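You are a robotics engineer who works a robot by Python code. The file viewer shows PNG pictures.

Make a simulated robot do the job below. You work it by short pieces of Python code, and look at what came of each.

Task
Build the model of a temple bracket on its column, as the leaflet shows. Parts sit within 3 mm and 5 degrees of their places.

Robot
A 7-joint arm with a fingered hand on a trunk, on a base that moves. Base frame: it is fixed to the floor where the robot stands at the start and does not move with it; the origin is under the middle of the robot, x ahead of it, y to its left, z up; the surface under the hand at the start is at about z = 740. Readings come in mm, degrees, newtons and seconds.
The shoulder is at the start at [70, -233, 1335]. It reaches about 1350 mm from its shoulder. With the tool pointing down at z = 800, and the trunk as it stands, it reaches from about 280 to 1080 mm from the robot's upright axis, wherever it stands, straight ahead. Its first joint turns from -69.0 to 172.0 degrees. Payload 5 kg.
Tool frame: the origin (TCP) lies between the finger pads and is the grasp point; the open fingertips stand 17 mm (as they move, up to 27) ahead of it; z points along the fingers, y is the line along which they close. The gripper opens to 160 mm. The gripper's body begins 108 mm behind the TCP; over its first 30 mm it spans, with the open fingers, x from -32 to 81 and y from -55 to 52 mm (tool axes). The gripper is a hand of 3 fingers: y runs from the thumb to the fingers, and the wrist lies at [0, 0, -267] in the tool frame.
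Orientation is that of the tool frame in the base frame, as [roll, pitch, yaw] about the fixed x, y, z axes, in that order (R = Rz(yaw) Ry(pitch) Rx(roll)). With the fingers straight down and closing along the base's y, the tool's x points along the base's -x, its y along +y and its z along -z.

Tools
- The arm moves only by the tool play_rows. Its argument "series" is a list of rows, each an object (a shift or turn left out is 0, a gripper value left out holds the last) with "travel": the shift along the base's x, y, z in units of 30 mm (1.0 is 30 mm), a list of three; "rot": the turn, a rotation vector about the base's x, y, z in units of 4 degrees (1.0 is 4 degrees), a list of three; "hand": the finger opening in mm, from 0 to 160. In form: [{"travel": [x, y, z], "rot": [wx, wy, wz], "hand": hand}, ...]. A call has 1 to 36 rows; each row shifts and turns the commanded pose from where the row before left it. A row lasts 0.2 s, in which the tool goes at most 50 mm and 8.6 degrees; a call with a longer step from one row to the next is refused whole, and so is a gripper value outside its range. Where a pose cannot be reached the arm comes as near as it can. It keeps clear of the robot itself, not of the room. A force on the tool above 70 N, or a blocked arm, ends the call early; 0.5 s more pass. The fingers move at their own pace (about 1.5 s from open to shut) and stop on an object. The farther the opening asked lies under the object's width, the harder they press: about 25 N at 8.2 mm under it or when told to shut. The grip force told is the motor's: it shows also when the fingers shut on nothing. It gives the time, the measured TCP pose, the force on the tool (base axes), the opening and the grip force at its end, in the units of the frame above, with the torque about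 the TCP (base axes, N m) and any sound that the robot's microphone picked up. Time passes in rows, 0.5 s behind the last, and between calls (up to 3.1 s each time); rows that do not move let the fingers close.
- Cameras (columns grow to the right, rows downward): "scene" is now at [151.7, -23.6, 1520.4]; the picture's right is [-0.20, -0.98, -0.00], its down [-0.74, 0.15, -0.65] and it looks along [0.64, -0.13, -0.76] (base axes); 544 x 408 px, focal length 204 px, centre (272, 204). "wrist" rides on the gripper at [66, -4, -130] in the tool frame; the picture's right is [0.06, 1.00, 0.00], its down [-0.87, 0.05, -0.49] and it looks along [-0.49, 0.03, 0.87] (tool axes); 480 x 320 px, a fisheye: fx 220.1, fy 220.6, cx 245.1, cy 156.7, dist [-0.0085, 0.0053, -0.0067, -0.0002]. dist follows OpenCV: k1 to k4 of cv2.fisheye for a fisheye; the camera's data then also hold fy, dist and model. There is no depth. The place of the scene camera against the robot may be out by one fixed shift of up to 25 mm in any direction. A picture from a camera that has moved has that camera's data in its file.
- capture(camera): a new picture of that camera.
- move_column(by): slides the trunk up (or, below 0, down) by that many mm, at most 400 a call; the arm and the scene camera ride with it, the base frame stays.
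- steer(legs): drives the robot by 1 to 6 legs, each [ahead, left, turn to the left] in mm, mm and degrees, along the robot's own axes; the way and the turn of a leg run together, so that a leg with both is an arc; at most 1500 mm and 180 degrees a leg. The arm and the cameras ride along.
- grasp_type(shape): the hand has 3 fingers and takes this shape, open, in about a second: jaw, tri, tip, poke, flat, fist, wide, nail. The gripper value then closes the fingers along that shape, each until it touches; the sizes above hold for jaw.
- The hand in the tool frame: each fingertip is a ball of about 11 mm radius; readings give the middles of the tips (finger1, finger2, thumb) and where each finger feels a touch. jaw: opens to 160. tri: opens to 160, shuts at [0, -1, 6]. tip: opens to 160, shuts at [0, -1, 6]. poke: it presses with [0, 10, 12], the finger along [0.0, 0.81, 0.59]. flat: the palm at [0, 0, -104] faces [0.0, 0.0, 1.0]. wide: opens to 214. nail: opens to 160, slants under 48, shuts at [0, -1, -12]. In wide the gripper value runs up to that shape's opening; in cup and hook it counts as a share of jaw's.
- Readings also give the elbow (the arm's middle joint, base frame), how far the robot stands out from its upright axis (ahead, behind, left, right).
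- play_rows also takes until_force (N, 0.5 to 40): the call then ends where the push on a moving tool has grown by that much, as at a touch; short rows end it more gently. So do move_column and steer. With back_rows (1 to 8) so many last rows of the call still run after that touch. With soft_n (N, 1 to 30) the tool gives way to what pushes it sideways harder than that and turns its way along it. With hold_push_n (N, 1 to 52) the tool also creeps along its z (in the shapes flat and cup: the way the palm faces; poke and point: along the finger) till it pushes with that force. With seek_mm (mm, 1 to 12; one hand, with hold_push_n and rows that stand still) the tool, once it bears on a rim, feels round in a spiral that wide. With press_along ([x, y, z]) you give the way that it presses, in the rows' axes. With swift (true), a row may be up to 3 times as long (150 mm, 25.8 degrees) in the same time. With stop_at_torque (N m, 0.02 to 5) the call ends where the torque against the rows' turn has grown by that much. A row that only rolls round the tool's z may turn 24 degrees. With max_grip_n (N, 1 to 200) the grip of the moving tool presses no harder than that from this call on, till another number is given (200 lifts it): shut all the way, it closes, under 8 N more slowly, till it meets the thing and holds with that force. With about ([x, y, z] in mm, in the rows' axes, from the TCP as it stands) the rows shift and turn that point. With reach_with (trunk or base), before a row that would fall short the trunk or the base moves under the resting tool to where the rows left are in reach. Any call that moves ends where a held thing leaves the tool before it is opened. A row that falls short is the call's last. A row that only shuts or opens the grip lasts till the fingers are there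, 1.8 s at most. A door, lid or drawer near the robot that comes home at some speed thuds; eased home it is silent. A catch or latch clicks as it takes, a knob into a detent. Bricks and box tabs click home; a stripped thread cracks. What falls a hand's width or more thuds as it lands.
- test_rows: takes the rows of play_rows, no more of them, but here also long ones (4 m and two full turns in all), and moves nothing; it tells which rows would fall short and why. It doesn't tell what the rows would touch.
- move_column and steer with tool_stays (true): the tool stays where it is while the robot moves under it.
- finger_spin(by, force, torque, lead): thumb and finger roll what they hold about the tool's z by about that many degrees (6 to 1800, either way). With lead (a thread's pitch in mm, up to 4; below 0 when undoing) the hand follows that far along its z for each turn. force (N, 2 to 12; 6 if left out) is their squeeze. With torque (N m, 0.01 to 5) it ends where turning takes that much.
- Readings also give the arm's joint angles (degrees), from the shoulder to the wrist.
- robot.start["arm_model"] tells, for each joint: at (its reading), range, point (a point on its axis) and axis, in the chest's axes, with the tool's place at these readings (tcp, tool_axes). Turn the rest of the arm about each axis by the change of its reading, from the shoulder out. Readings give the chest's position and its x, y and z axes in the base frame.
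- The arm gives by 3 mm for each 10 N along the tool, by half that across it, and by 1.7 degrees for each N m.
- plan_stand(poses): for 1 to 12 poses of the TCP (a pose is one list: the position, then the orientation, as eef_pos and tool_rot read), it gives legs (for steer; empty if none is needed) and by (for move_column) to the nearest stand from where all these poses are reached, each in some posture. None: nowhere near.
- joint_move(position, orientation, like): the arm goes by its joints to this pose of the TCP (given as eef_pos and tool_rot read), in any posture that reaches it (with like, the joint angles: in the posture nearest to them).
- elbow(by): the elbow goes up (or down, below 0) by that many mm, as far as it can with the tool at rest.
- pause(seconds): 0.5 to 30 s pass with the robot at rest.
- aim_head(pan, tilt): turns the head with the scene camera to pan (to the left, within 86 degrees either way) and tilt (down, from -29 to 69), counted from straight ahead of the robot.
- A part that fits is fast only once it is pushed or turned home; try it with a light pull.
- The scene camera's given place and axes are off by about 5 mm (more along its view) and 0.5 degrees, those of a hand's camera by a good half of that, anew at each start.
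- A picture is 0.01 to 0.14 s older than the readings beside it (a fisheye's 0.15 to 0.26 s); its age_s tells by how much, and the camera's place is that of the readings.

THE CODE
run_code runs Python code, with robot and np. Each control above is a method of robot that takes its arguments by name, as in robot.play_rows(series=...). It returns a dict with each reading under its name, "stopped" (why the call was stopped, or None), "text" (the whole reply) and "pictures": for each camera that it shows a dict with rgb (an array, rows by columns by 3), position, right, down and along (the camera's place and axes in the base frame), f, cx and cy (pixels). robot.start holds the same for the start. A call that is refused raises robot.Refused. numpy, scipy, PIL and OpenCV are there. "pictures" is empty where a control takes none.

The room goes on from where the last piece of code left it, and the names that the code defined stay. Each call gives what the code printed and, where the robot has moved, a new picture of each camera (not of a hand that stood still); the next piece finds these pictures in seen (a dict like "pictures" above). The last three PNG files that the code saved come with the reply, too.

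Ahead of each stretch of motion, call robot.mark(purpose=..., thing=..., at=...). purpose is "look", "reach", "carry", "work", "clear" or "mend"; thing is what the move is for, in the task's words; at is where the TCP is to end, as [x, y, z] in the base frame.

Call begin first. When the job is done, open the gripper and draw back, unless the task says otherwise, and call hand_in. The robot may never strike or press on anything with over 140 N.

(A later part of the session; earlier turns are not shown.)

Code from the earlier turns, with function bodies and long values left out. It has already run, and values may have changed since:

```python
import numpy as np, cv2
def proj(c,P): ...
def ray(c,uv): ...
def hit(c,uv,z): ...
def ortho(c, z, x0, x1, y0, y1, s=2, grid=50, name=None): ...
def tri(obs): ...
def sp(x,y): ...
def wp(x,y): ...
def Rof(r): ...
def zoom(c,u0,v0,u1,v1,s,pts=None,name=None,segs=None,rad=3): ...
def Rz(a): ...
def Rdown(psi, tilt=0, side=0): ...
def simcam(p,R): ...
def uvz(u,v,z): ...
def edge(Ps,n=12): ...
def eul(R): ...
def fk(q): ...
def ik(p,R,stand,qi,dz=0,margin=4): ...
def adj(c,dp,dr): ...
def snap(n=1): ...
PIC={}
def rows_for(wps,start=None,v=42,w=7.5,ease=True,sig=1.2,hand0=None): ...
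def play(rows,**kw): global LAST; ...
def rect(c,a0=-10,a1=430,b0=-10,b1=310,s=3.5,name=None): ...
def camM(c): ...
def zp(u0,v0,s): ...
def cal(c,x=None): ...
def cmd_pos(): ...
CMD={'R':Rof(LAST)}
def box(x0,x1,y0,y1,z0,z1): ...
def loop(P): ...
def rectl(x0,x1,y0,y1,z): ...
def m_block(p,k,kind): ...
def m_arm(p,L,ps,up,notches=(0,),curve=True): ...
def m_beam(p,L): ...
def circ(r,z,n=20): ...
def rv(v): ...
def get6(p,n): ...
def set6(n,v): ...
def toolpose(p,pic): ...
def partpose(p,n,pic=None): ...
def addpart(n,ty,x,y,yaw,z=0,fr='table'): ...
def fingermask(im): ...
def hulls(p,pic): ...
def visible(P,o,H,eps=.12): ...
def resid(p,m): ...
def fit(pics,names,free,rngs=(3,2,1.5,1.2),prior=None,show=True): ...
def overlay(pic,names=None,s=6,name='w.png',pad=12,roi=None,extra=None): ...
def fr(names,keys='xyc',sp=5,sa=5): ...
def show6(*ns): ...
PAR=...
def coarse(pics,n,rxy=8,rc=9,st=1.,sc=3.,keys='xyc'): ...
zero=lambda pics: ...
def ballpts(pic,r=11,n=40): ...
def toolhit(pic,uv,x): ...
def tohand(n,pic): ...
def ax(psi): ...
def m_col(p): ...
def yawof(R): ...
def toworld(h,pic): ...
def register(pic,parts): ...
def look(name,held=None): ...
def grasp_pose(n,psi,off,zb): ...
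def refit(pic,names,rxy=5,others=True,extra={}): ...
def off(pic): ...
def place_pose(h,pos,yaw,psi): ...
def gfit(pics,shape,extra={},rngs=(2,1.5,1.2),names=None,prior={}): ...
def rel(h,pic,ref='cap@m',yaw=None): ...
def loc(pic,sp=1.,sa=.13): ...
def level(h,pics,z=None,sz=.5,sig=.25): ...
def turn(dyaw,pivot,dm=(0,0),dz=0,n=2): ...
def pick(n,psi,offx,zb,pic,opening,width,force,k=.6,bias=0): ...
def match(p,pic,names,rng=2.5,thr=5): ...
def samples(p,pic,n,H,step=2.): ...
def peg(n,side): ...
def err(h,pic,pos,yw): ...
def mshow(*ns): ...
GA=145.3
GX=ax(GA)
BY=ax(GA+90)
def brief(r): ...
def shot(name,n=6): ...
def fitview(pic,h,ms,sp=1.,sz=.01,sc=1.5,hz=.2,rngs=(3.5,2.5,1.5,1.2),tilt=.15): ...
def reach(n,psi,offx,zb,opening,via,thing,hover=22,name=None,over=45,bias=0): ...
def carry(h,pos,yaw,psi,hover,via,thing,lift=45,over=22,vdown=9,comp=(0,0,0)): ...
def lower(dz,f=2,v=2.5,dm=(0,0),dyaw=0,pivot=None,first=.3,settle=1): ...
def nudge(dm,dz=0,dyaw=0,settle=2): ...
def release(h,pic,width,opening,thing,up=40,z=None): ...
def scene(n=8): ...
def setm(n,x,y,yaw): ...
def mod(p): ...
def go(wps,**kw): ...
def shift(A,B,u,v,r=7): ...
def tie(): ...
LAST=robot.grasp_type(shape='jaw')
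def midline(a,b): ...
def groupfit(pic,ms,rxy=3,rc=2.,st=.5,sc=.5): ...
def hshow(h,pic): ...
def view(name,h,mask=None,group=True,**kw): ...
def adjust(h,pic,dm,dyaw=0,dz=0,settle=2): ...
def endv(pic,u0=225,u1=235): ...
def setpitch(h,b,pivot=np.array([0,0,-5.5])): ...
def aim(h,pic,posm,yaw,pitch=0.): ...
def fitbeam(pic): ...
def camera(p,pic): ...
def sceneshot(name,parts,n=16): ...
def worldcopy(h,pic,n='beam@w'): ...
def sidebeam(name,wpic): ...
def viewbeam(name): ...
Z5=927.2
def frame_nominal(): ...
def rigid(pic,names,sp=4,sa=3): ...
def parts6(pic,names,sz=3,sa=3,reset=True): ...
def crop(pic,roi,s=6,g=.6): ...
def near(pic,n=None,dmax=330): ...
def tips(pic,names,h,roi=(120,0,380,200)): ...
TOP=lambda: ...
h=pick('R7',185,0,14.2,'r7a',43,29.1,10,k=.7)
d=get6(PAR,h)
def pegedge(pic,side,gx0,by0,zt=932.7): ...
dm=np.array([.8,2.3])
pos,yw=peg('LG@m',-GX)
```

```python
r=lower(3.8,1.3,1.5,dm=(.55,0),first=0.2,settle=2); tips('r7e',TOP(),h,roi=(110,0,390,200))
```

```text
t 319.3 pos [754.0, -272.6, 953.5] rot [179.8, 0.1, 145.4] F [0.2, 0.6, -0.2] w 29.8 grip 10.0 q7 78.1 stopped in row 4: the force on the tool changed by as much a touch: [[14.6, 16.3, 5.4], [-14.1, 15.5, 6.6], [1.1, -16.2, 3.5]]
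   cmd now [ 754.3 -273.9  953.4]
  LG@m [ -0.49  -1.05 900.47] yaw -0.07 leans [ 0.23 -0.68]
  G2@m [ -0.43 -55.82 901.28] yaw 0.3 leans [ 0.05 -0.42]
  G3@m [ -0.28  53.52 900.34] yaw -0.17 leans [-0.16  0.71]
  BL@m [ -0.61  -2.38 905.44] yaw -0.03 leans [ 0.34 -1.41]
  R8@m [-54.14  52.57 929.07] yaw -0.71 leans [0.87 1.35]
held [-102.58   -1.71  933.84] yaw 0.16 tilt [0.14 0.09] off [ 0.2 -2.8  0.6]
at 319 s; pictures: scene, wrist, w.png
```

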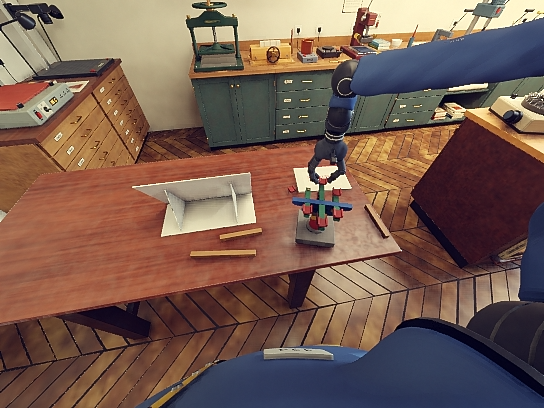

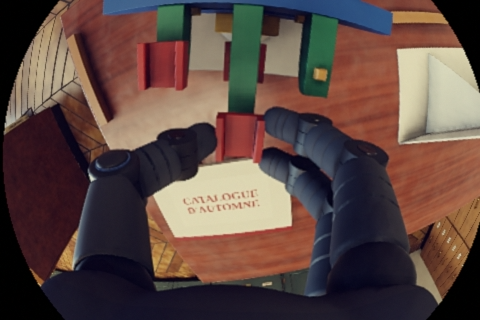

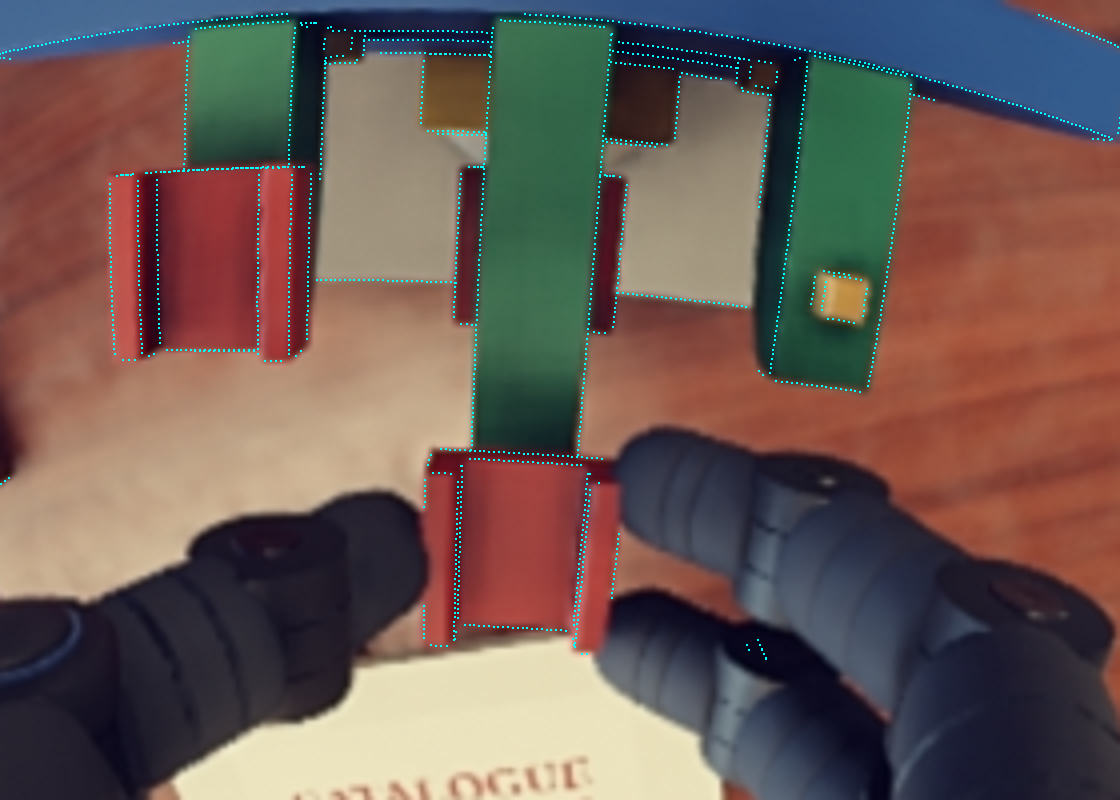

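```python
view('r7e',h,group=False); pos,yw=peg('LG@m',-GX); pos[2]=Z5; e,dy=err(h,'r7e',pos-.2*GX+.15*BY,yw)
r=nudge((-.35,.65),.5)
view('r7f',h,group=False); pos,yw=peg('LG@m',-GX); pos[2]=Z5; e,dy=err(h,'r7f',pos-.2*GX+.15*BY,yw); overlay('r7f',roi=(110,0,390,200),s=4)
```

```text
cap@m [ -0.8   -1.34 839.88] yaw 0.64 | G1@m [ -0.18  -1.62 864.29] yaw 0.37 | BS@m [ -0.18  -1.62 864.3 ] yaw -0.45 | R4@m [-54.24  -1.33 889.9 ] yaw 0.21 | Y1@m [ -0.45 -55.44 889.9 ] yaw -0.19 | Y2@m [ -0.06  53.09 889.9 ] yaw -0.37 | LG@m [ -0.75  -0.94 901.8 ] yaw 0.07 | G2@m [ -0.26 -55.42 901.8 ] yaw 0.36 | G3@m [ -0.8   53.55 901.8 ] yaw 0.05 | BL@m [  0.01  -2.91 901.8 ] yaw -0.15 | R8@m [-54.25  53.82 927.  ] yaw -0.55 | 
held [-102.7    -1.53  933.44] yaw 0.24 tilt [0.1  0.18] off [ 0.1 -2.6  0.2]
to go (model axes) [-0.25  0.61 -6.24] yaw -0.16 tilt [0.1  0.18] off [ 0.1 -2.6  0.2]
t 319.9 pos [754.2, -275.7, 954.3] rot [179.7, 0.1, 145.4] F [-0.3, -0.3, 0.1] w 29.8 grip 10.0 q7 78.0  mean force: [0.0, 0.31, -0.22] touch: [[14.9, 16.1, 6.3], [-15.6, 15.5, 6.1], [-0.7, -16.4, 3.8]]
cap@m [ -0.79  -1.37 839.88] yaw 0.72 | G1@m [ -0.12  -1.62 864.29] yaw 0.37 | BS@m [ -0.12  -1.62 864.3 ] yaw -0.34 | R4@m [-54.32  -1.11 889.9 ] yaw 0.05 | Y1@m [ -0.45 -55.43 889.9 ] yaw -0.18 | Y2@m [ -0.08  53.   889.9 ] yaw -0.34 | LG@m [ -0.71  -0.81 901.8 ] yaw 0.03 | G2@m [ -0.3  -55.49 901.8 ] yaw 0.46 | G3@m [ -0.86  53.62 901.8 ] yaw 0.13 | BL@m [  0.06  -3.19 901.8 ] yaw -0.13 | R8@m [-54.39  53.83 927.  ] yaw -0.61 | 
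held [-102.44   -0.58  934.32] yaw 0.3 tilt [0.07 0.17] off [ 0.7 -2.3  0.5]
to go (model axes) [-0.47 -0.13 -7.12] yaw -0.27 tilt [0.07 0.17] off [ 0.7 -2.3  0.5]
at 320 s; pictures: scene, wrist, w.png
```

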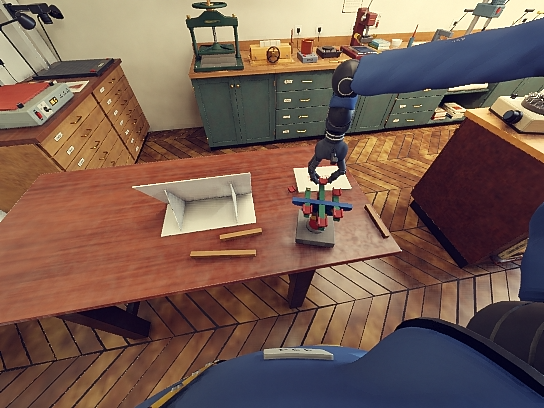

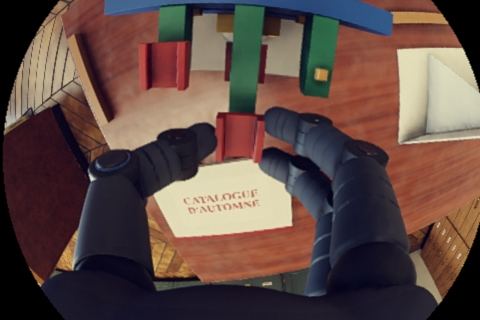

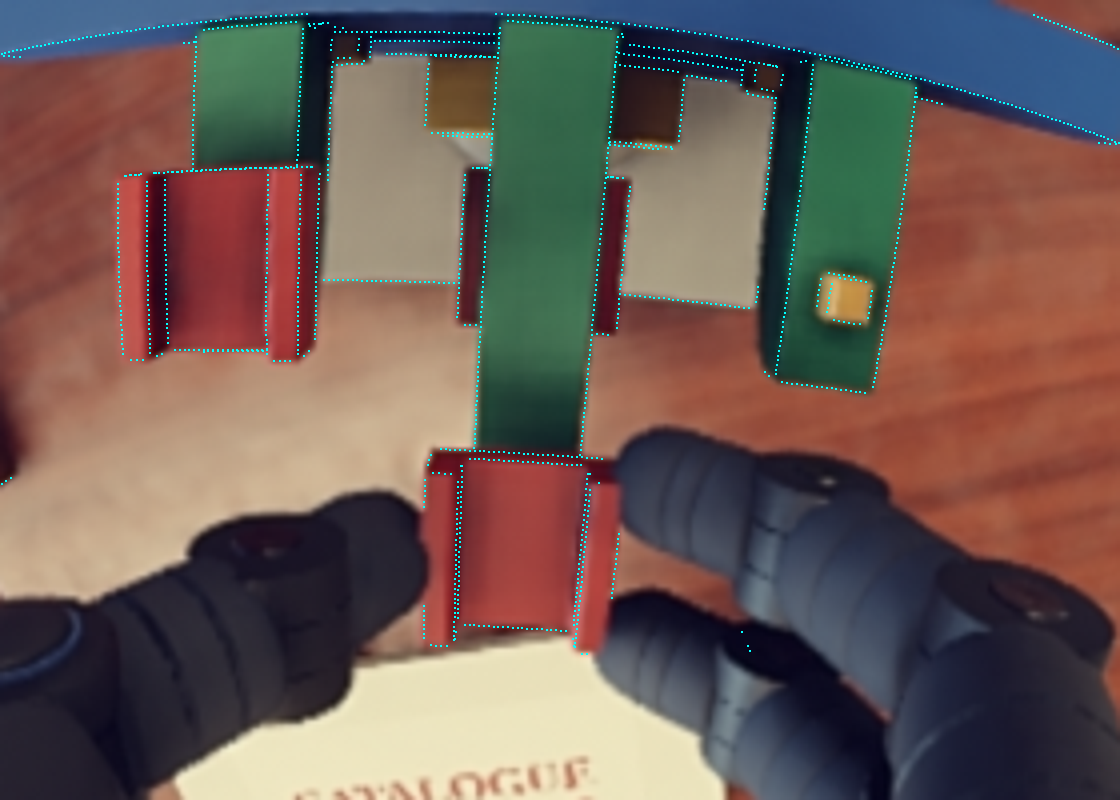

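```python
r=lower(3.5,1.4,1.2,dm=(-.7,.2),first=0,settle=2); view('r7g',h,group=False); pos,yw=peg('LG@m',-GX); pos[2]=Z5; e,dy=err(h,'r7g',pos-.2*GX+.15*BY,yw); tips('r7g',TOP(),h,roi=(110,0,390,200))
```

```text
t 321.3 pos [755.4, -275.5, 951.7] rot [179.8, 0.1, 145.4] F [-0.5, 0.2, 0.1] w 29.8 grip 9.8 q7 77.9  mean force: [-0.18, 0.03, -0.27] touch: [[15.1, 15.8, 5.7], [-15.4, 15.7, 6.4], [0.1, -15.6, 3.9]]
cap@m [ -0.72  -1.43 839.88] yaw 0.64 | G1@m [ -0.08  -1.62 864.29] yaw 0.37 | BS@m [ -0.08  -1.62 864.3 ] yaw -0.33 | R4@m [-54.3   -1.05 889.9 ] yaw -0.0 | Y1@m [ -0.41 -55.41 889.9 ] yaw -0.21 | Y2@m [ -0.09  53.13 889.9 ] yaw -0.42 | LG@m [ -0.93  -0.84 901.8 ] yaw -0.01 | G2@m [ -0.32 -55.5  901.8 ] yaw 0.48 | G3@m [ -0.91  53.68 901.8 ] yaw 0.27 | BL@m [ -0.01  -3.28 901.8 ] yaw -0.09 | R8@m [-54.42  53.81 927.  ] yaw -0.85 | 
held [-103.75   -1.04  930.36] yaw 0.34 tilt [0.01 0.13] off [ 0.  -2.9  0.1]
to go (model axes) [ 0.62  0.36 -3.16] yaw -0.35 tilt [0.01 0.13] off [ 0.  -2.9  0.1]
  LG@m [ -0.84  -0.87 901.79] yaw -0.22 leans [-0.14 -0.3 ]
  G2@m [ -0.49 -55.64 901.54] yaw 0.47 leans [-0.48 -0.42]
  G3@m [ -0.66  53.68 900.55] yaw 0.04 leans [0.48 0.77]
  BL@m [ -0.2   -3.47 901.94] yaw -0.31 leans [0.48 0.03]
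  R8@m [-54.21  53.04 928.66] yaw -1.2 leans [0.36 1.14]
held [-103.76   -0.82  930.66] yaw 0.14 tilt [0.05 0.1 ] off [ 0.1 -2.7  0.4]
at 321 s; pictures: scene, wrist, w.png
```

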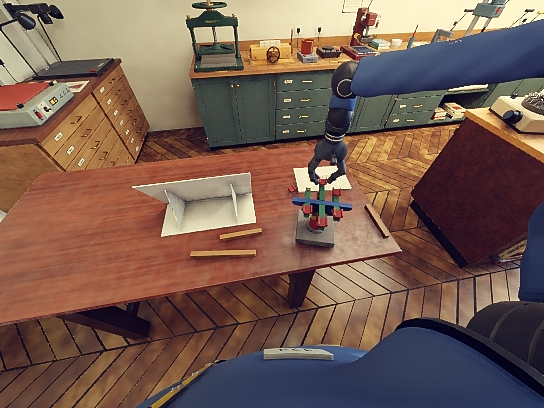

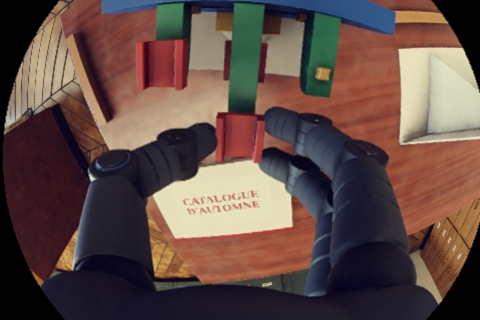

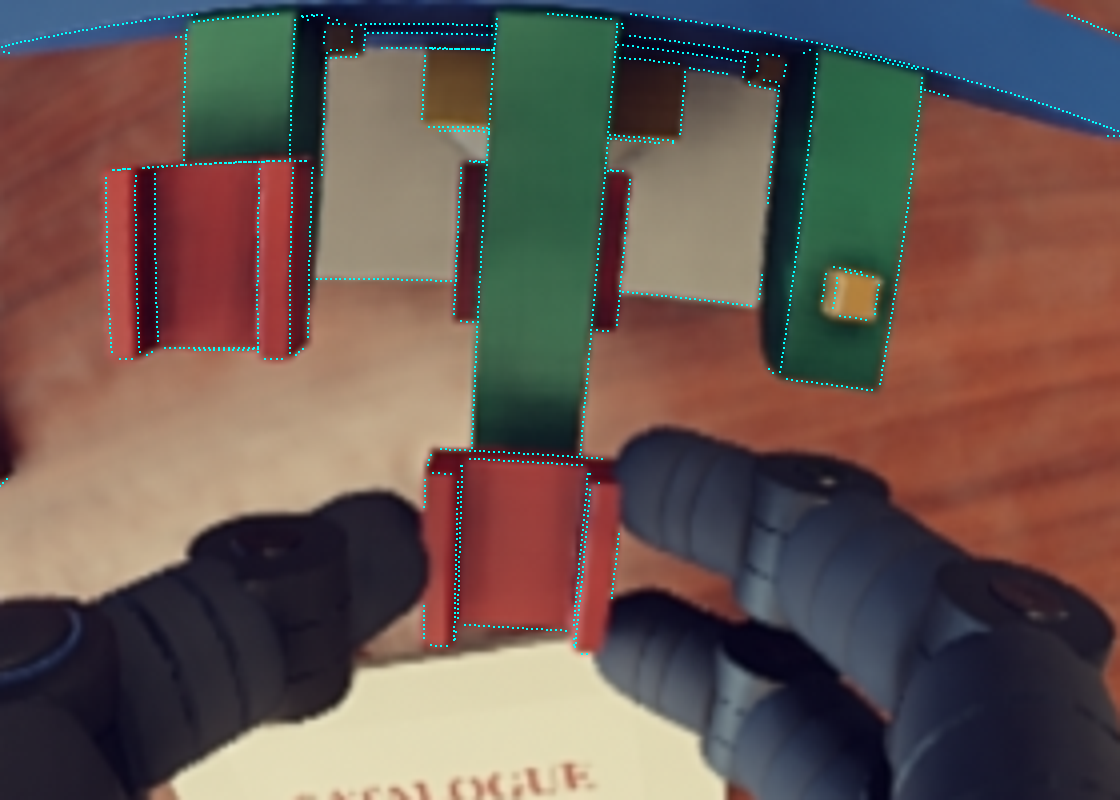

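```python
r=lower(2.8,1.3,1.4,dm=(.3,.1),first=0.5,settle=2); view('r7h',h,group=False); tips('r7h',TOP(),h,roi=(110,0,390,200))
```

```text
t 323.6 pos [754.3, -274.4, 949.2] rot [179.8, 0.1, 145.4] F [0.2, -0.4, 0.0] w 29.8 grip 10.2 q7 77.9 stopped in row 5: the force on the tool changed by as much a mean force: [0.41, -0.2, 0.91] touch: [[15.1, 15.5, 6.3], [-15.0, 16.0, 5.4], [-0.9, -15.8, 3.9]]
   cmd now [ 754.5 -275.1  948.5]
cap@m [ -0.66  -1.3  839.88] yaw 0.69 | G1@m [ -0.14  -1.62 864.29] yaw 0.37 | BS@m [ -0.14  -1.62 864.3 ] yaw -0.37 | R4@m [-54.38  -0.97 889.9 ] yaw -0.04 | Y1@m [ -0.43 -55.36 889.9 ] yaw -0.21 | Y2@m [ -0.08  53.08 889.9 ] yaw -0.41 | LG@m [ -0.81  -0.83 901.8 ] yaw -0.11 | G2@m [ -0.39 -55.53 901.8 ] yaw 0.41 | G3@m [ -0.97  53.73 901.8 ] yaw 0.3 | BL@m [ -0.08  -3.3  901.8 ] yaw -0.11 | R8@m [-54.46  53.79 927.  ] yaw -0.74 | 
held [-103.32   -0.91  928.26] yaw 0.39 tilt [0.03 0.15] off [ 0.3 -2.8 -0.2]
  LG@m [ -0.63  -0.87 901.9 ] yaw -0.31 leans [-0.31 -0.3 ]
  G2@m [ -0.68 -55.7  901.42] yaw 0.18 leans [ 0.17 -0.42]
  G3@m [ -0.74  53.73 900.37] yaw 0.04 leans [0.59 0.87]
  BL@m [ -0.81  -3.1  905.58] yaw 0.12 leans [ 0.18 -2.25]
  R8@m [-54.12  53.07 928.98] yaw -0.91 leans [-0.57  0.78]
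held [-103.31   -0.72  928.51] yaw 0.2 tilt [0.06 0.12] off [ 0.3 -2.6  0.1]
at 324 s; pictures: scene, wrist, w.png
```

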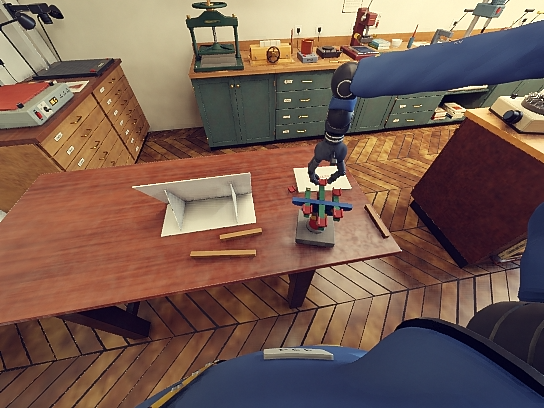

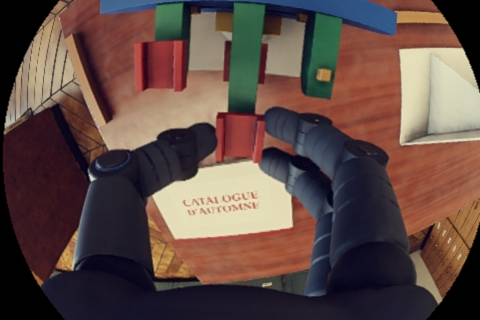

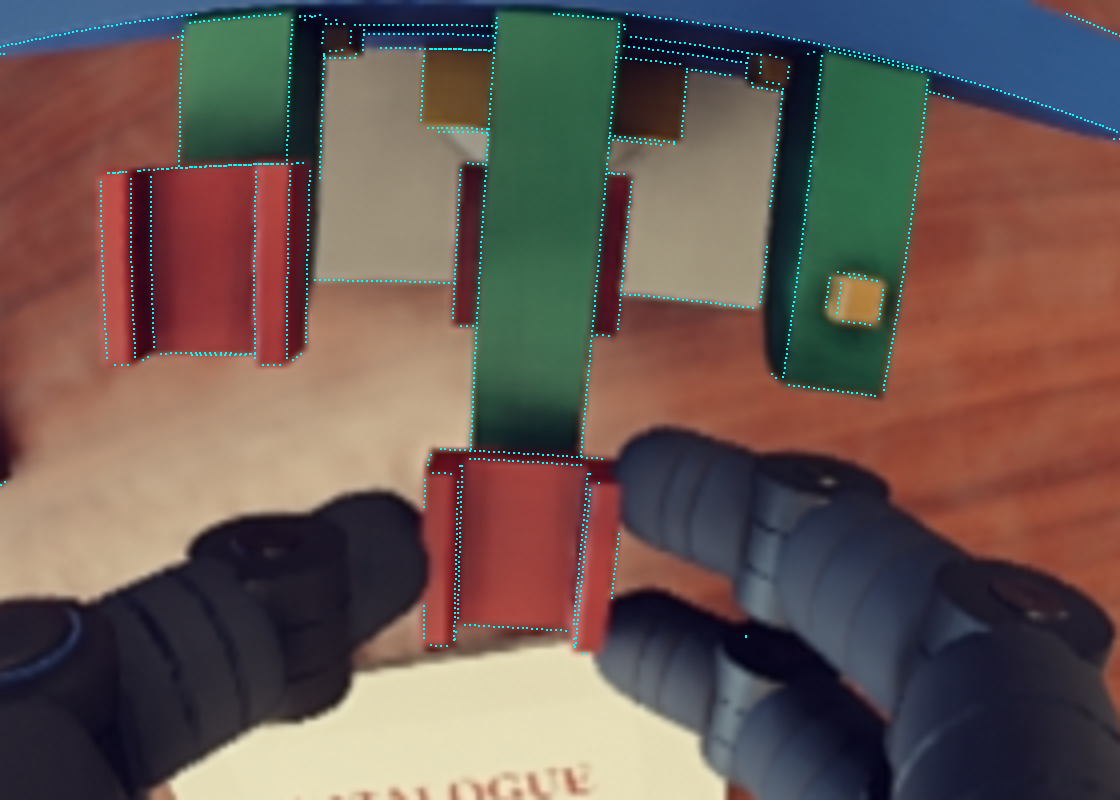

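```python
n=release(h,'r7h',29.6,43,'red block',z=927.0)
t,R=partpose(PAR,'R5'); Rg=Rdown(176.4); yv=Rg[:,1]
pd=t+35*yv; pd[2]=781
robot.mark(purpose="reach",thing="red block",at=[round(pd[0]),round(pd[1]),771])
p=CMD['p']
r=go([(p+[0,0,32],None,43,16),(np.array([850,-245,985.]),Rdown(158),43),(np.array([925,-210,900.]),Rdown(174),43),(pd+[0,0,40],Rg,43),(pd+[0,0,14],Rg,43,26),(pd,Rg,43,10)],settle=1)
if r and not r['stopped']:
    look('r5p'); old=get6(PAR,'R5'); refit('r5p',['R5']); print((get6(PAR,'R5')-old).round(2),off('r5p')); overlay('r5p',roi=(60,40,380,280),s=3)
```

```text
t 325.1 pos [754.3, -274.4, 949.2] rot [179.8, 0.1, 145.4] F [-0.1, -0.1, -0.5] w 43.3 grip 0.1 q7 77.9  mean force: [-0.03, 0.32, 0.1]
t 328.3 pos [931.8, -205.7, 779.4] rot [179.9, 0.0, 175.9] F [0.7, 0.0, 0.4] w 43.0 grip 0.0 q7 43.8 
fit n 85 med|r| 0.24
[ 1.43 -0.4   0.    0.    0.    0.46] (array([ 0.10414963,  0.85880779, -0.69198897]), array([ 0.10070664, -0.05651847, -0.64780628]))
at 328 s; pictures: scene, wrist, w.png
```

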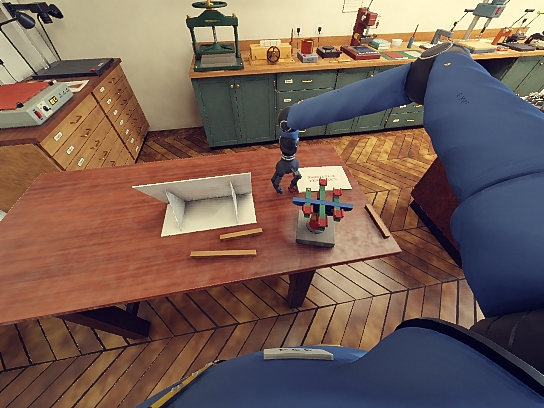

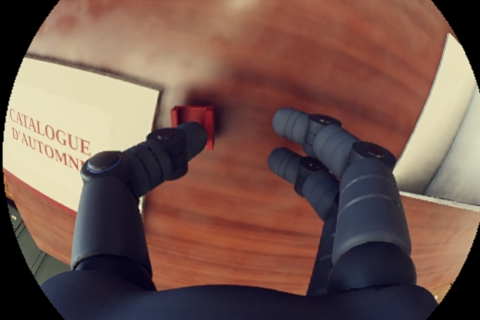

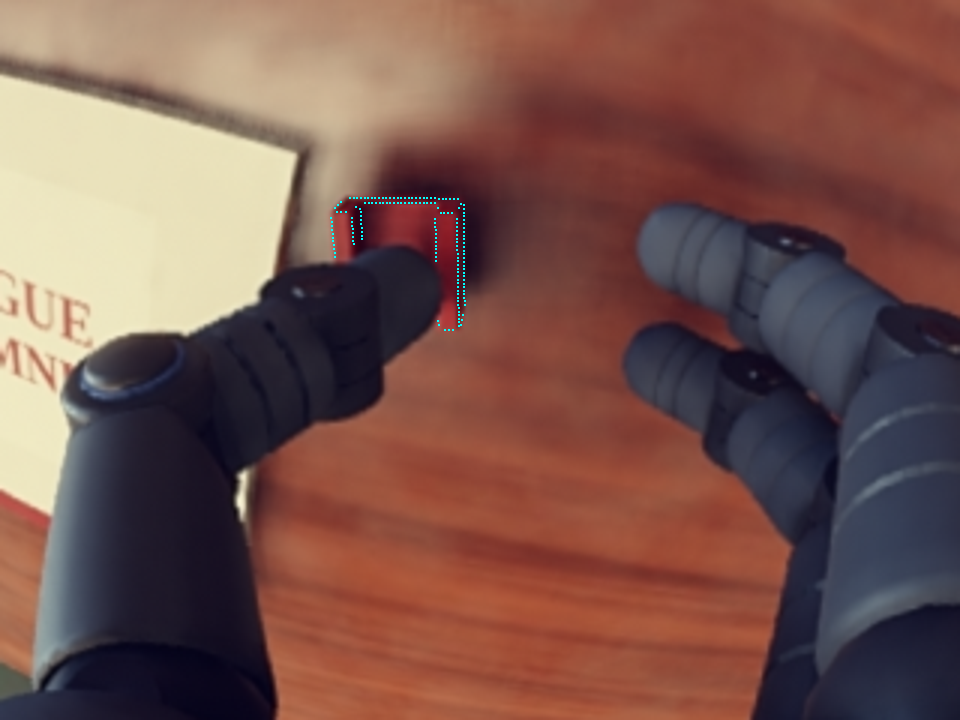

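```python
t,R=partpose(PAR,'R5'); yv=CMD['R'][:,1]
tg=t+33.8*yv; tg[2]=766
robot.mark(purpose="work",thing="red block",at=(tg+14*yv+[0,0,5]).round().tolist())
r=go([(np.r_[tg[:2],777],None,None,5),(tg,None,None,2.5)],ease=False,until_force=2.0)
if r['stopped'] and 767.5<CMD['p'][2]<773:
    p=CMD['p'].copy(); PAR['R5.x']+=15.5*yv[0]; PAR['R5.y']+=15.5*yv[1]
    r=go([(p+14*yv+[0,0,-.2],None,None,5)],ease=False,until_force=8)
    if r and not r['stopped']:
        g,Rg=grasp_pose('R5',176,0,14.2)
        robot.mark(purpose="reach",thing="red block",at=g.round().tolist())
        p=CMD['p'].copy()
        r=go([(p+[0,0,13]-1*yv,None,None,10),(g+[0,0,22],Rg,43,14)],ease=False,settle=2)
        look('r5a'); old=get6(PAR,'R5'); refit('r5a',['R5']); print((get6(PAR,'R5')-old).round(2),get6(PAR,'R5').round(1),off('r5a')); overlay('r5a',roi=(60,40,380,280),s=3)
```

```text
t 329.9 pos [933.2, -208.1, 770.8] rot [179.9, 0.0, 175.9] F [0.3, 0.0, 0.6] w 43.5 grip 0.1 q7 43.4 stopped in row 6: the force on the tool changed by as much a
   cmd now [ 933.2 -207.6  770.8]
t 330.9 pos [933.6, -192.7, 770.1] rot [179.9, 0.0, 175.9] F [0.1, 0.6, 0.2] w 43.6 grip 0.1 q7 44.4 
t 332.5 pos [931.1, -225.2, 783.4] rot [179.8, 0.1, 176.3] F [0.9, 0.3, 0.0] w 43.6 grip 0.1 q7 41.4  mean force: [-0.06, -0.2, 0.16]
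fit n 141 med|r| 0.28
[-0.45 -1.65  0.    0.    0.    3.01] [ 931.4 -227.9    0.     0.     0.    -0.1] (array([-0.71006786,  0.54080471, -0.33984847]), array([ 0.14065576, -0.02650121, -0.47540673]))
at 333 s; pictures: scene, wrist, w.png
```

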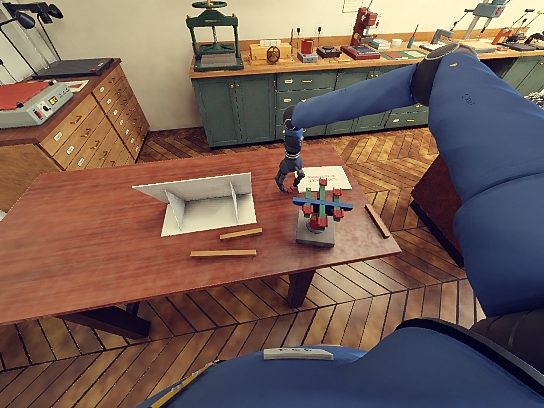

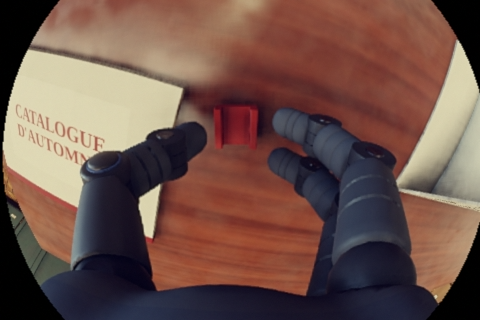

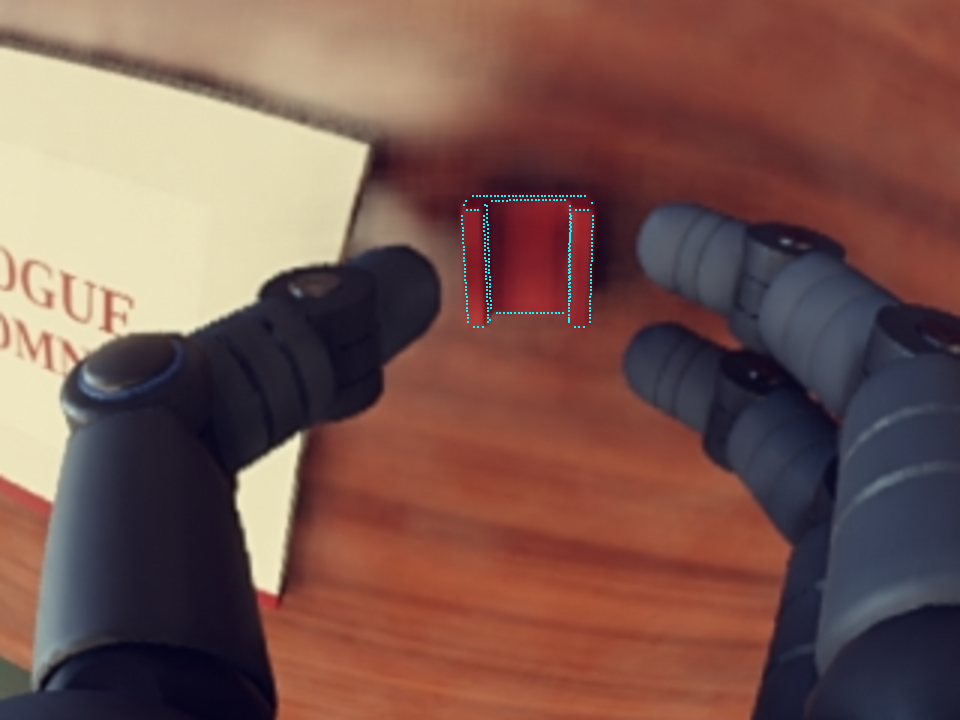

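```python
from scipy.optimize import least_squares
def backz(pic,uv,z):
    c=camera(PAR,pic); f=lambda xy:proj(c,np.r_[xy,z])-np.array(uv)
    return np.r_[least_squares(f,(c['position']+c['along']*(z-c['position'][2])/c['along'][2])[:2]).x,z]
a=backz('r5a',(183.3,88.3),749); b=backz('r5a',(152.7,238.3),749); d=(b-a)/np.linalg.norm(b-a); t=partpose(PAR,'R5')[0]
gap=abs(np.cross(d,t-a)[2]); print(a.round(1),b.round(1),gap)
refit('r5a',['R5']); show6('R5')
if gap>45:
    h=pick('R5',180,0,14.4,'r5a',43,29.1,10,k=.7,bias=2.0)
    d=get6(PAR,h)
    if 28<LAST['width']<30.5 and abs(d[0])<2.3 and abs((d[5]+90)%180-90)<3:
        pos,yw=peg('G2@m',-GX); pos[2]=Z5
        r=carry(h,pos,yw,145,8.6,[(np.array([915,-222,900.]),Rdown(172),None),(np.array([840,-205,995.]),Rdown(153),None)],'red block',over=30,comp=Rz(GA)@np.array([-.2,2.3,0]))
        if r and not r['stopped']:
            view('r5c',h); pos,yw=peg('G2@m',-GX); pos[2]=Z5; e,dy=err(h,'r5c',pos-.4*GX,yw); overlay('r5c',roi=(100,0,380,200),s=4)
```

```text
[ 900.5 -268.2  749. ] [1079.1 -336.6  749. ] 48.67253784227746
fit n 141 med|r| 0.27
R5 [ 931.46 -227.88    0.      0.      0.     -0.09]
t 333.7 pos [932.5, -225.4, 759.7] rot [179.8, 0.2, 179.5] F [0.0, 1.1, 0.9] w 43.6 grip 0.1 q7 38.5 
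t 334.7 pos [931.3, -225.0, 759.2] rot [179.8, 0.2, 179.5] F [0.7, 0.4, 0.0] w 31.4 grip 10.1 q7 38.5  mean force: [-0.07, -0.13, 0.1] touch: [[14.7, 16.1, 6.1], [-14.7, 15.7, 6.4], [0.4, -15.5, 4.2]]
moved by grip [-0.11 -1.    0.    0.    0.   -0.16] off [-0.2  0.8 -1.4]
R5@h [   0.45    3.96  -19.05    0.19   -0.24 -179.73]
at 335 s; pictures: scene, wrist
```

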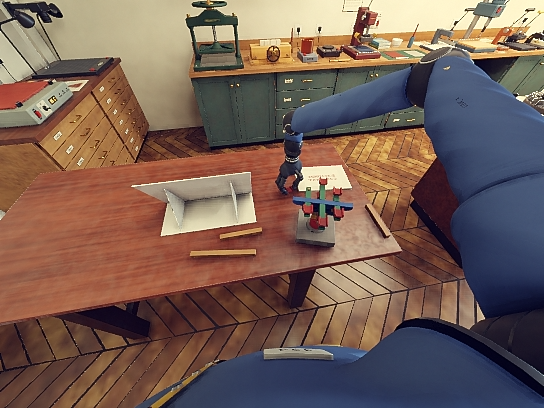

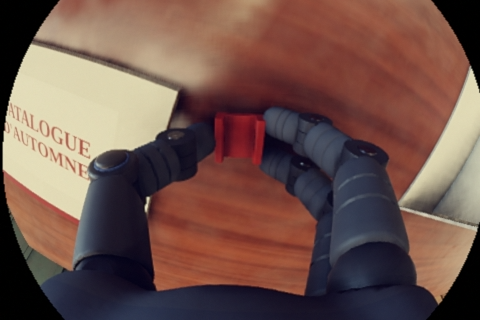

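```python
PAR[h+'.y']=0.4
fit(['r5b'],[h],fr([h],'xyc',2,2),rngs=(3,2,1.5,1.2)); show6(h); overlay('r5b',roi=(160,70,320,210),s=6); print(LAST['fingertips'])
```

```text
fit n 130 med|r| 0.44
R5@h [   0.45   -0.11  -19.05    0.19   -0.24 -179.61]
[[14.9, 24.5, 6.1], [-15.2, 24.8, 6.0], [-0.3, -25.1, 4.1]]
at 335 s; pictures: w.png
```

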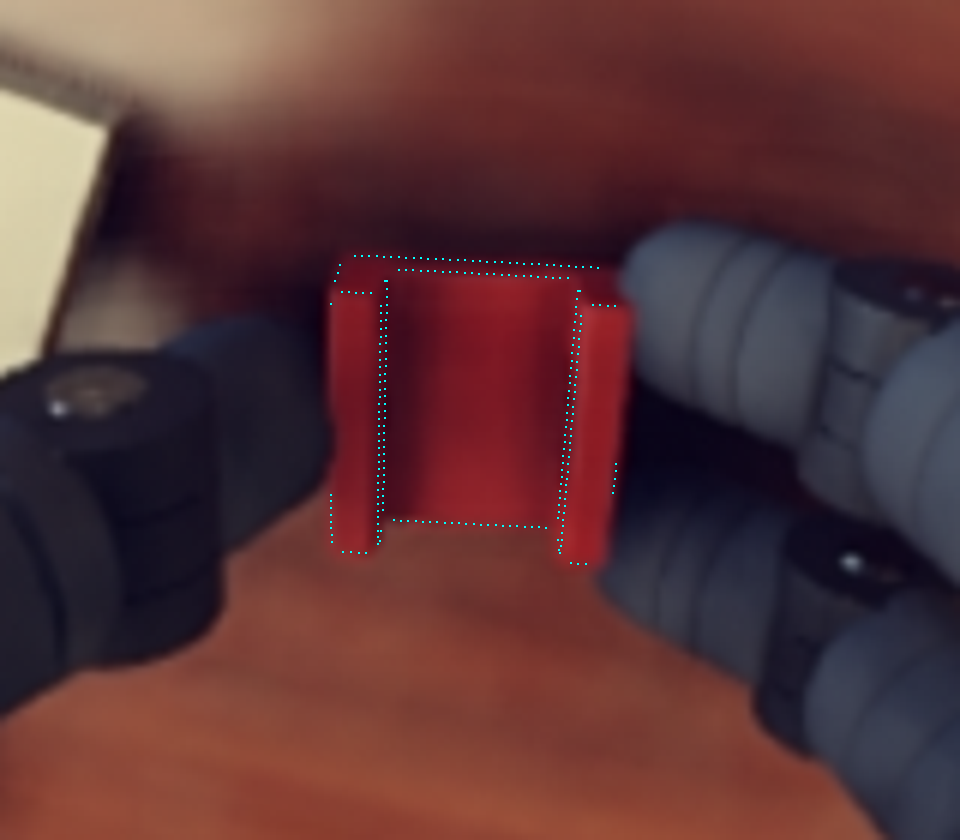

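```python
PAR[h+'.y']=0.1
pos,yw=peg('G2@m',-GX); pos[2]=Z5
r=carry(h,pos,yw,145,8.6,[(np.array([915,-220,900.]),Rdown(172),None),(np.array([840,-203,995.]),Rdown(153),None)],'red block',over=30,comp=Rz(GA)@np.array([-.2,2.3,0]))
if r and not r['stopped']:
    view('r5c',h); pos,yw=peg('G2@m',-GX); pos[2]=Z5; e,dy=err(h,'r5c',pos-.4*GX,yw); tips('r5c',TOP(),h,roi=(80,0,360,200))
```

```text
t 338.3 pos [746.6, -201.1, 955.2] rot [-180.0, 0.0, 144.6] F [-0.6, -0.3, 0.5] w 31.1 grip 10.2 q7 88.4  touch: [[14.6, 16.1, 6.1], [-14.8, 15.8, 6.0], [0.1, -15.9, 3.6]]
group [0. 0.] 0.0
cap@m [ -0.56  -1.36 839.88] yaw 0.08 | G1@m [ -0.18  -1.18 864.29] yaw -0.14 | BS@m [ -0.18  -1.18 864.3 ] yaw -0.08 | R4@m [-54.37  -1.21 889.9 ] yaw -0.19 | R6@m [ 54.04  -1.15 889.9 ] yaw 0.36 | Y1@m [ -0.03 -55.54 889.9 ] yaw -0.15 | Y2@m [ -0.    53.32 889.9 ] yaw -0.28 | LG@m [ -0.93  -1.   901.8 ] yaw -0.24 | G2@m [ -0.71 -55.63 901.8 ] yaw 0.65 | G3@m [ -0.92  53.73 901.8 ] yaw 0.16 | BL@m [ -0.14  -2.91 901.8 ] yaw 0.1 | R2@m [ 54.22 -55.39 927.  ] yaw 2.07 | R3@m [ 54.74  54.19 927.  ] yaw -0.06 | R8@m [-54.78  54.1  927.  ] yaw -0.57 | R7@m [-103.17   -0.5   927.  ] yaw 0.13 | 
held [-53.63 -56.21 935.11] yaw 0.27 tilt [-0.14 -0.42] off [ 1.3 -2.4 -0.7]
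to go (model axes) [-1.58 -0.03 -7.91] yaw 0.38 tilt [-0.14 -0.42] off [ 1.3 -2.4 -0.7]
  LG@m [ -0.84  -0.64 900.36] yaw -0.73 leans [0.25 1.05]
  G2@m [ -0.33 -55.53 901.11] yaw 0.22 leans [-1.36  0.44]
  G3@m [ -0.37  53.23 902.38] yaw -0.22 leans [0.3 0.8]
  BL@m [ -0.23  -3.24 900.28] yaw -0.28 leans [0.49 0.49]
  R2@m [ 54.14 -55.39 926.87] yaw 2.17 leans [-0.12  0.16]
  R3@m [ 55.22  53.78 927.29] yaw 0.15 leans [-0.22  0.3 ]
  R8@m [-53.42  53.64 928.8 ] yaw -1.06 leans [-0.33  0.01]
  R7@m [-102.86    0.54  927.67] yaw -0.16 leans [-0.15  0.  ]
held [-53.78 -55.51 935.72] yaw -0.15 tilt [ 0.11 -0.16] off [ 1.3 -1.6 -0.1]
at 338 s; pictures: scene, wrist, w.png
```

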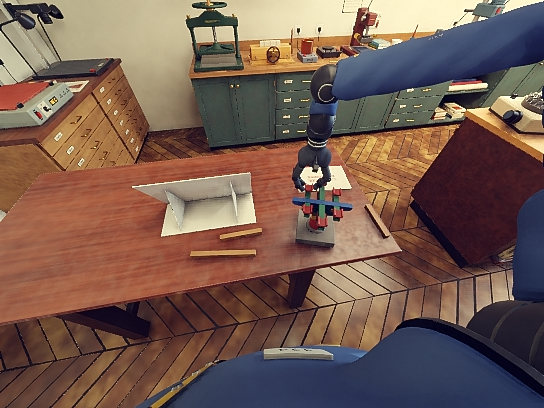

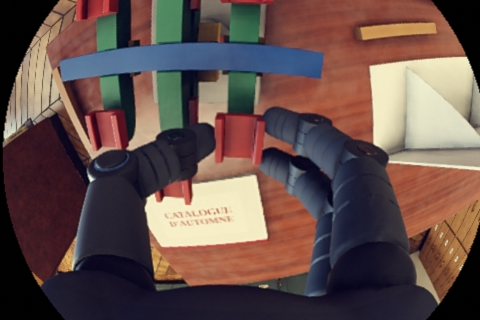

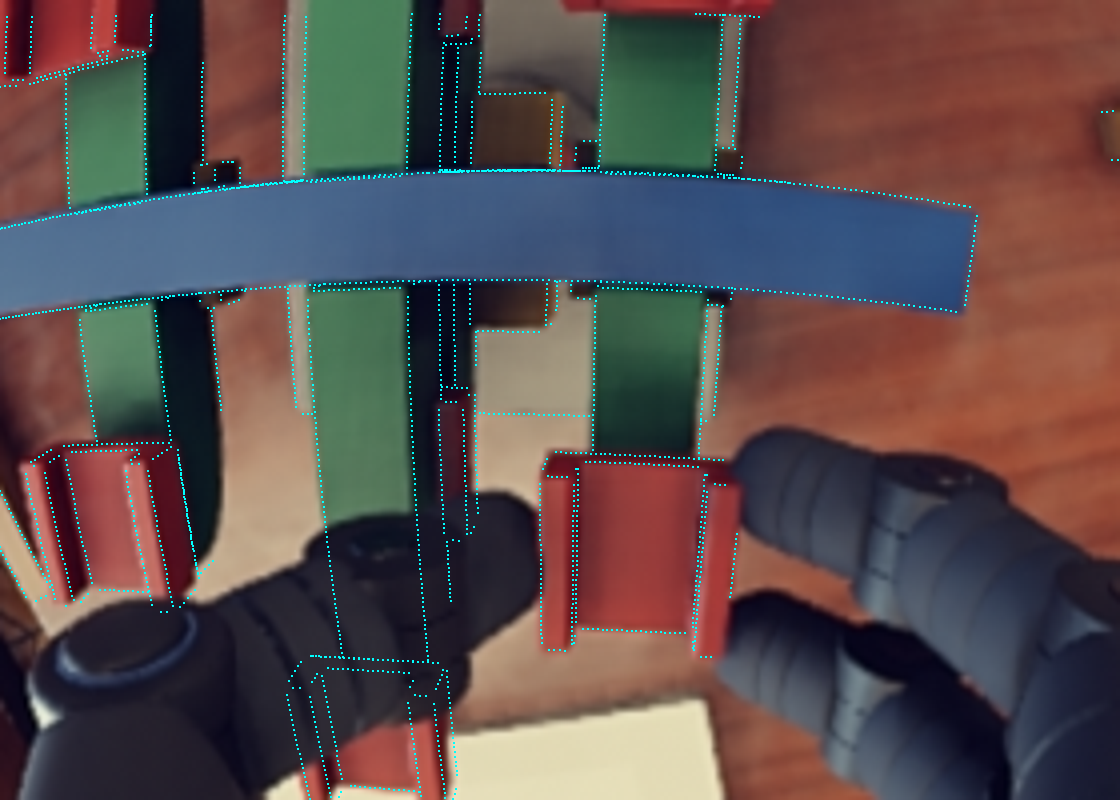

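```python
r=lower(1.0,1.5,1.0,dm=(-1.1,.25),first=0.5,settle=2)
TH=[(85,118,215,200)]
view('r5d',h,group=False,mask=TH); pos,yw=peg('G2@m',-GX); pos[2]=Z5; e,dy=err(h,'r5d',pos-.2*GX,yw)
```

```text
t 339.2 pos [747.4, -202.0, 952.0] rot [179.9, 0.0, 144.7] F [0.5, -0.1, 0.2] w 31.1 grip 10.0 q7 88.3  mean force: [0.1, 0.43, -0.03] touch: [[14.8, 16.7, 6.1], [-15.6, 15.8, 5.8], [-0.1, -16.6, 3.0]]
cap@m [ -0.47  -1.36 839.88] yaw 0.15 | G1@m [ -0.08  -1.23 864.29] yaw -0.05 | BS@m [ -0.08  -1.23 864.3 ] yaw -0.07 | R4@m [-54.36  -1.09 889.9 ] yaw -0.4 | R6@m [ 53.95  -1.49 889.9 ] yaw 0.47 | Y1@m [ -0.01 -55.59 889.9 ] yaw -0.07 | Y2@m [  0.02  53.41 889.9 ] yaw -0.13 | LG@m [ -0.91  -0.92 901.8 ] yaw -0.28 | G2@m [ -0.71 -55.5  901.8 ] yaw 0.53 | G3@m [ -0.92  53.8  901.8 ] yaw 0.03 | BL@m [ -0.12  -2.9  901.8 ] yaw 0.13 | R2@m [ 54.22 -55.39 927.  ] yaw 2.07 | R3@m [ 54.9   54.43 927.  ] yaw -0.21 | R8@m [-54.85  54.21 927.  ] yaw -0.54 | R7@m [-103.29   -0.72  927.  ] yaw 0.21 | 
held [-54.22 -56.38 933.63] yaw 0.57 tilt [-0.02 -0.36] off [ 1.9 -2.8 -1.3]
to go (model axes) [-0.79  0.38 -6.43] yaw -0.05 tilt [-0.02 -0.36] off [ 1.9 -2.8 -1.3]
at 339 s; pictures: scene, wrist
```

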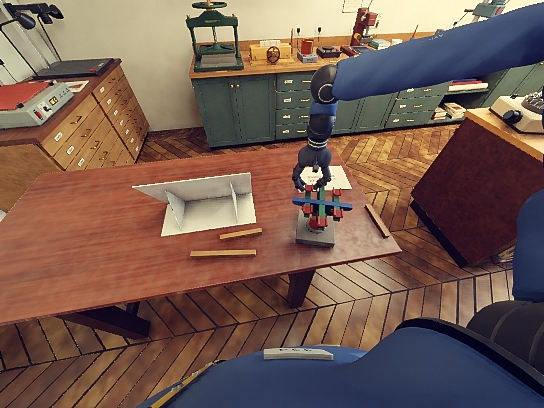

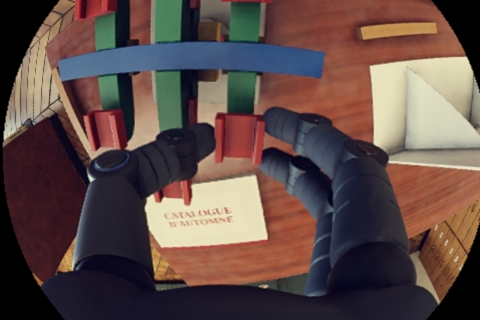

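```python
r=lower(3.0,1.4,1.0,dm=(-.7,.5),first=0,settle=2)
view('r5e',h,group=False,mask=TH); pos,yw=peg('G2@m',-GX); pos[2]=Z5; e,dy=err(h,'r5e',pos-.2*GX,yw); tips('r5e',TOP(),h,roi=(80,0,360,200))
```

```text
t 340.6 pos [747.5, -202.9, 951.4] rot [179.9, 0.0, 144.7] F [0.9, -0.2, 0.5] w 31.1 grip 10.2 q7 88.1  mean force: [-0.18, 0.29, 0.06] touch: [[15.1, 16.3, 5.4], [-15.1, 16.5, 6.2], [0.0, -16.0, 3.6]]
cap@m [ -0.06  -1.42 839.88] yaw 0.5 | G1@m [ -0.03  -1.11 864.29] yaw -0.09 | BS@m [ -0.03  -1.11 864.3 ] yaw 0.12 | R4@m [-54.24  -1.25 889.9 ] yaw -0.48 | R6@m [ 54.02  -1.57 889.9 ] yaw 0.54 | Y1@m [  0.03 -55.55 889.9 ] yaw -0.16 | Y2@m [  0.01  53.48 889.9 ] yaw -0.13 | LG@m [ -0.91  -0.85 901.8 ] yaw -0.35 | G2@m [ -0.83 -55.56 901.8 ] yaw 0.38 | G3@m [ -0.97  53.82 901.8 ] yaw -0.02 | BL@m [ -0.19  -2.94 901.8 ] yaw 0.13 | R2@m [ 54.22 -55.39 927.  ] yaw 2.07 | R3@m [ 54.89  54.34 927.  ] yaw -0.11 | R8@m [-54.97  54.44 927.  ] yaw -0.56 | R7@m [-103.37   -0.64  927.  ] yaw 0.15 | 
held [-55.08 -56.44 931.92] yaw 0.65 tilt [ 0.1  -0.34] off [ 1.7 -3.3 -0. ]
to go (model axes) [-0.05  0.52 -4.72] yaw -0.27 tilt [ 0.1  -0.34] off [ 1.7 -3.3 -0. ]
  LG@m [ -1.12  -0.61 900.4 ] yaw -0.86 leans [-0.1   1.09]
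  G2@m [ -1.01 -55.46 902.43] yaw -0.15 leans [-0.57  0.4 ]
  G3@m [ -0.31  53.44 902.08] yaw -0.74 leans [-0.35  0.7 ]
  BL@m [ -0.19  -3.27 900.42] yaw -0.41 leans [-0.27  0.14]
  R2@m [ 54.22 -55.39 927.  ] yaw 2.07 leans [0. 0.]
  R3@m [ 55.25  54.2  926.73] yaw -0.14 leans [0.04 0.13]
  R8@m [-53.71  53.85 928.53] yaw -1.11 leans [-0.41 -0.02]
  R7@m [-103.07    0.53  927.58] yaw -0.33 leans [0.38 0.63]
held [-55.6  -55.65 931.98] yaw 0.12 tilt [ 0.05 -0.1 ] off [ 1.2 -2.4  0. ]
at 341 s; pictures: scene, wrist, w.png
```

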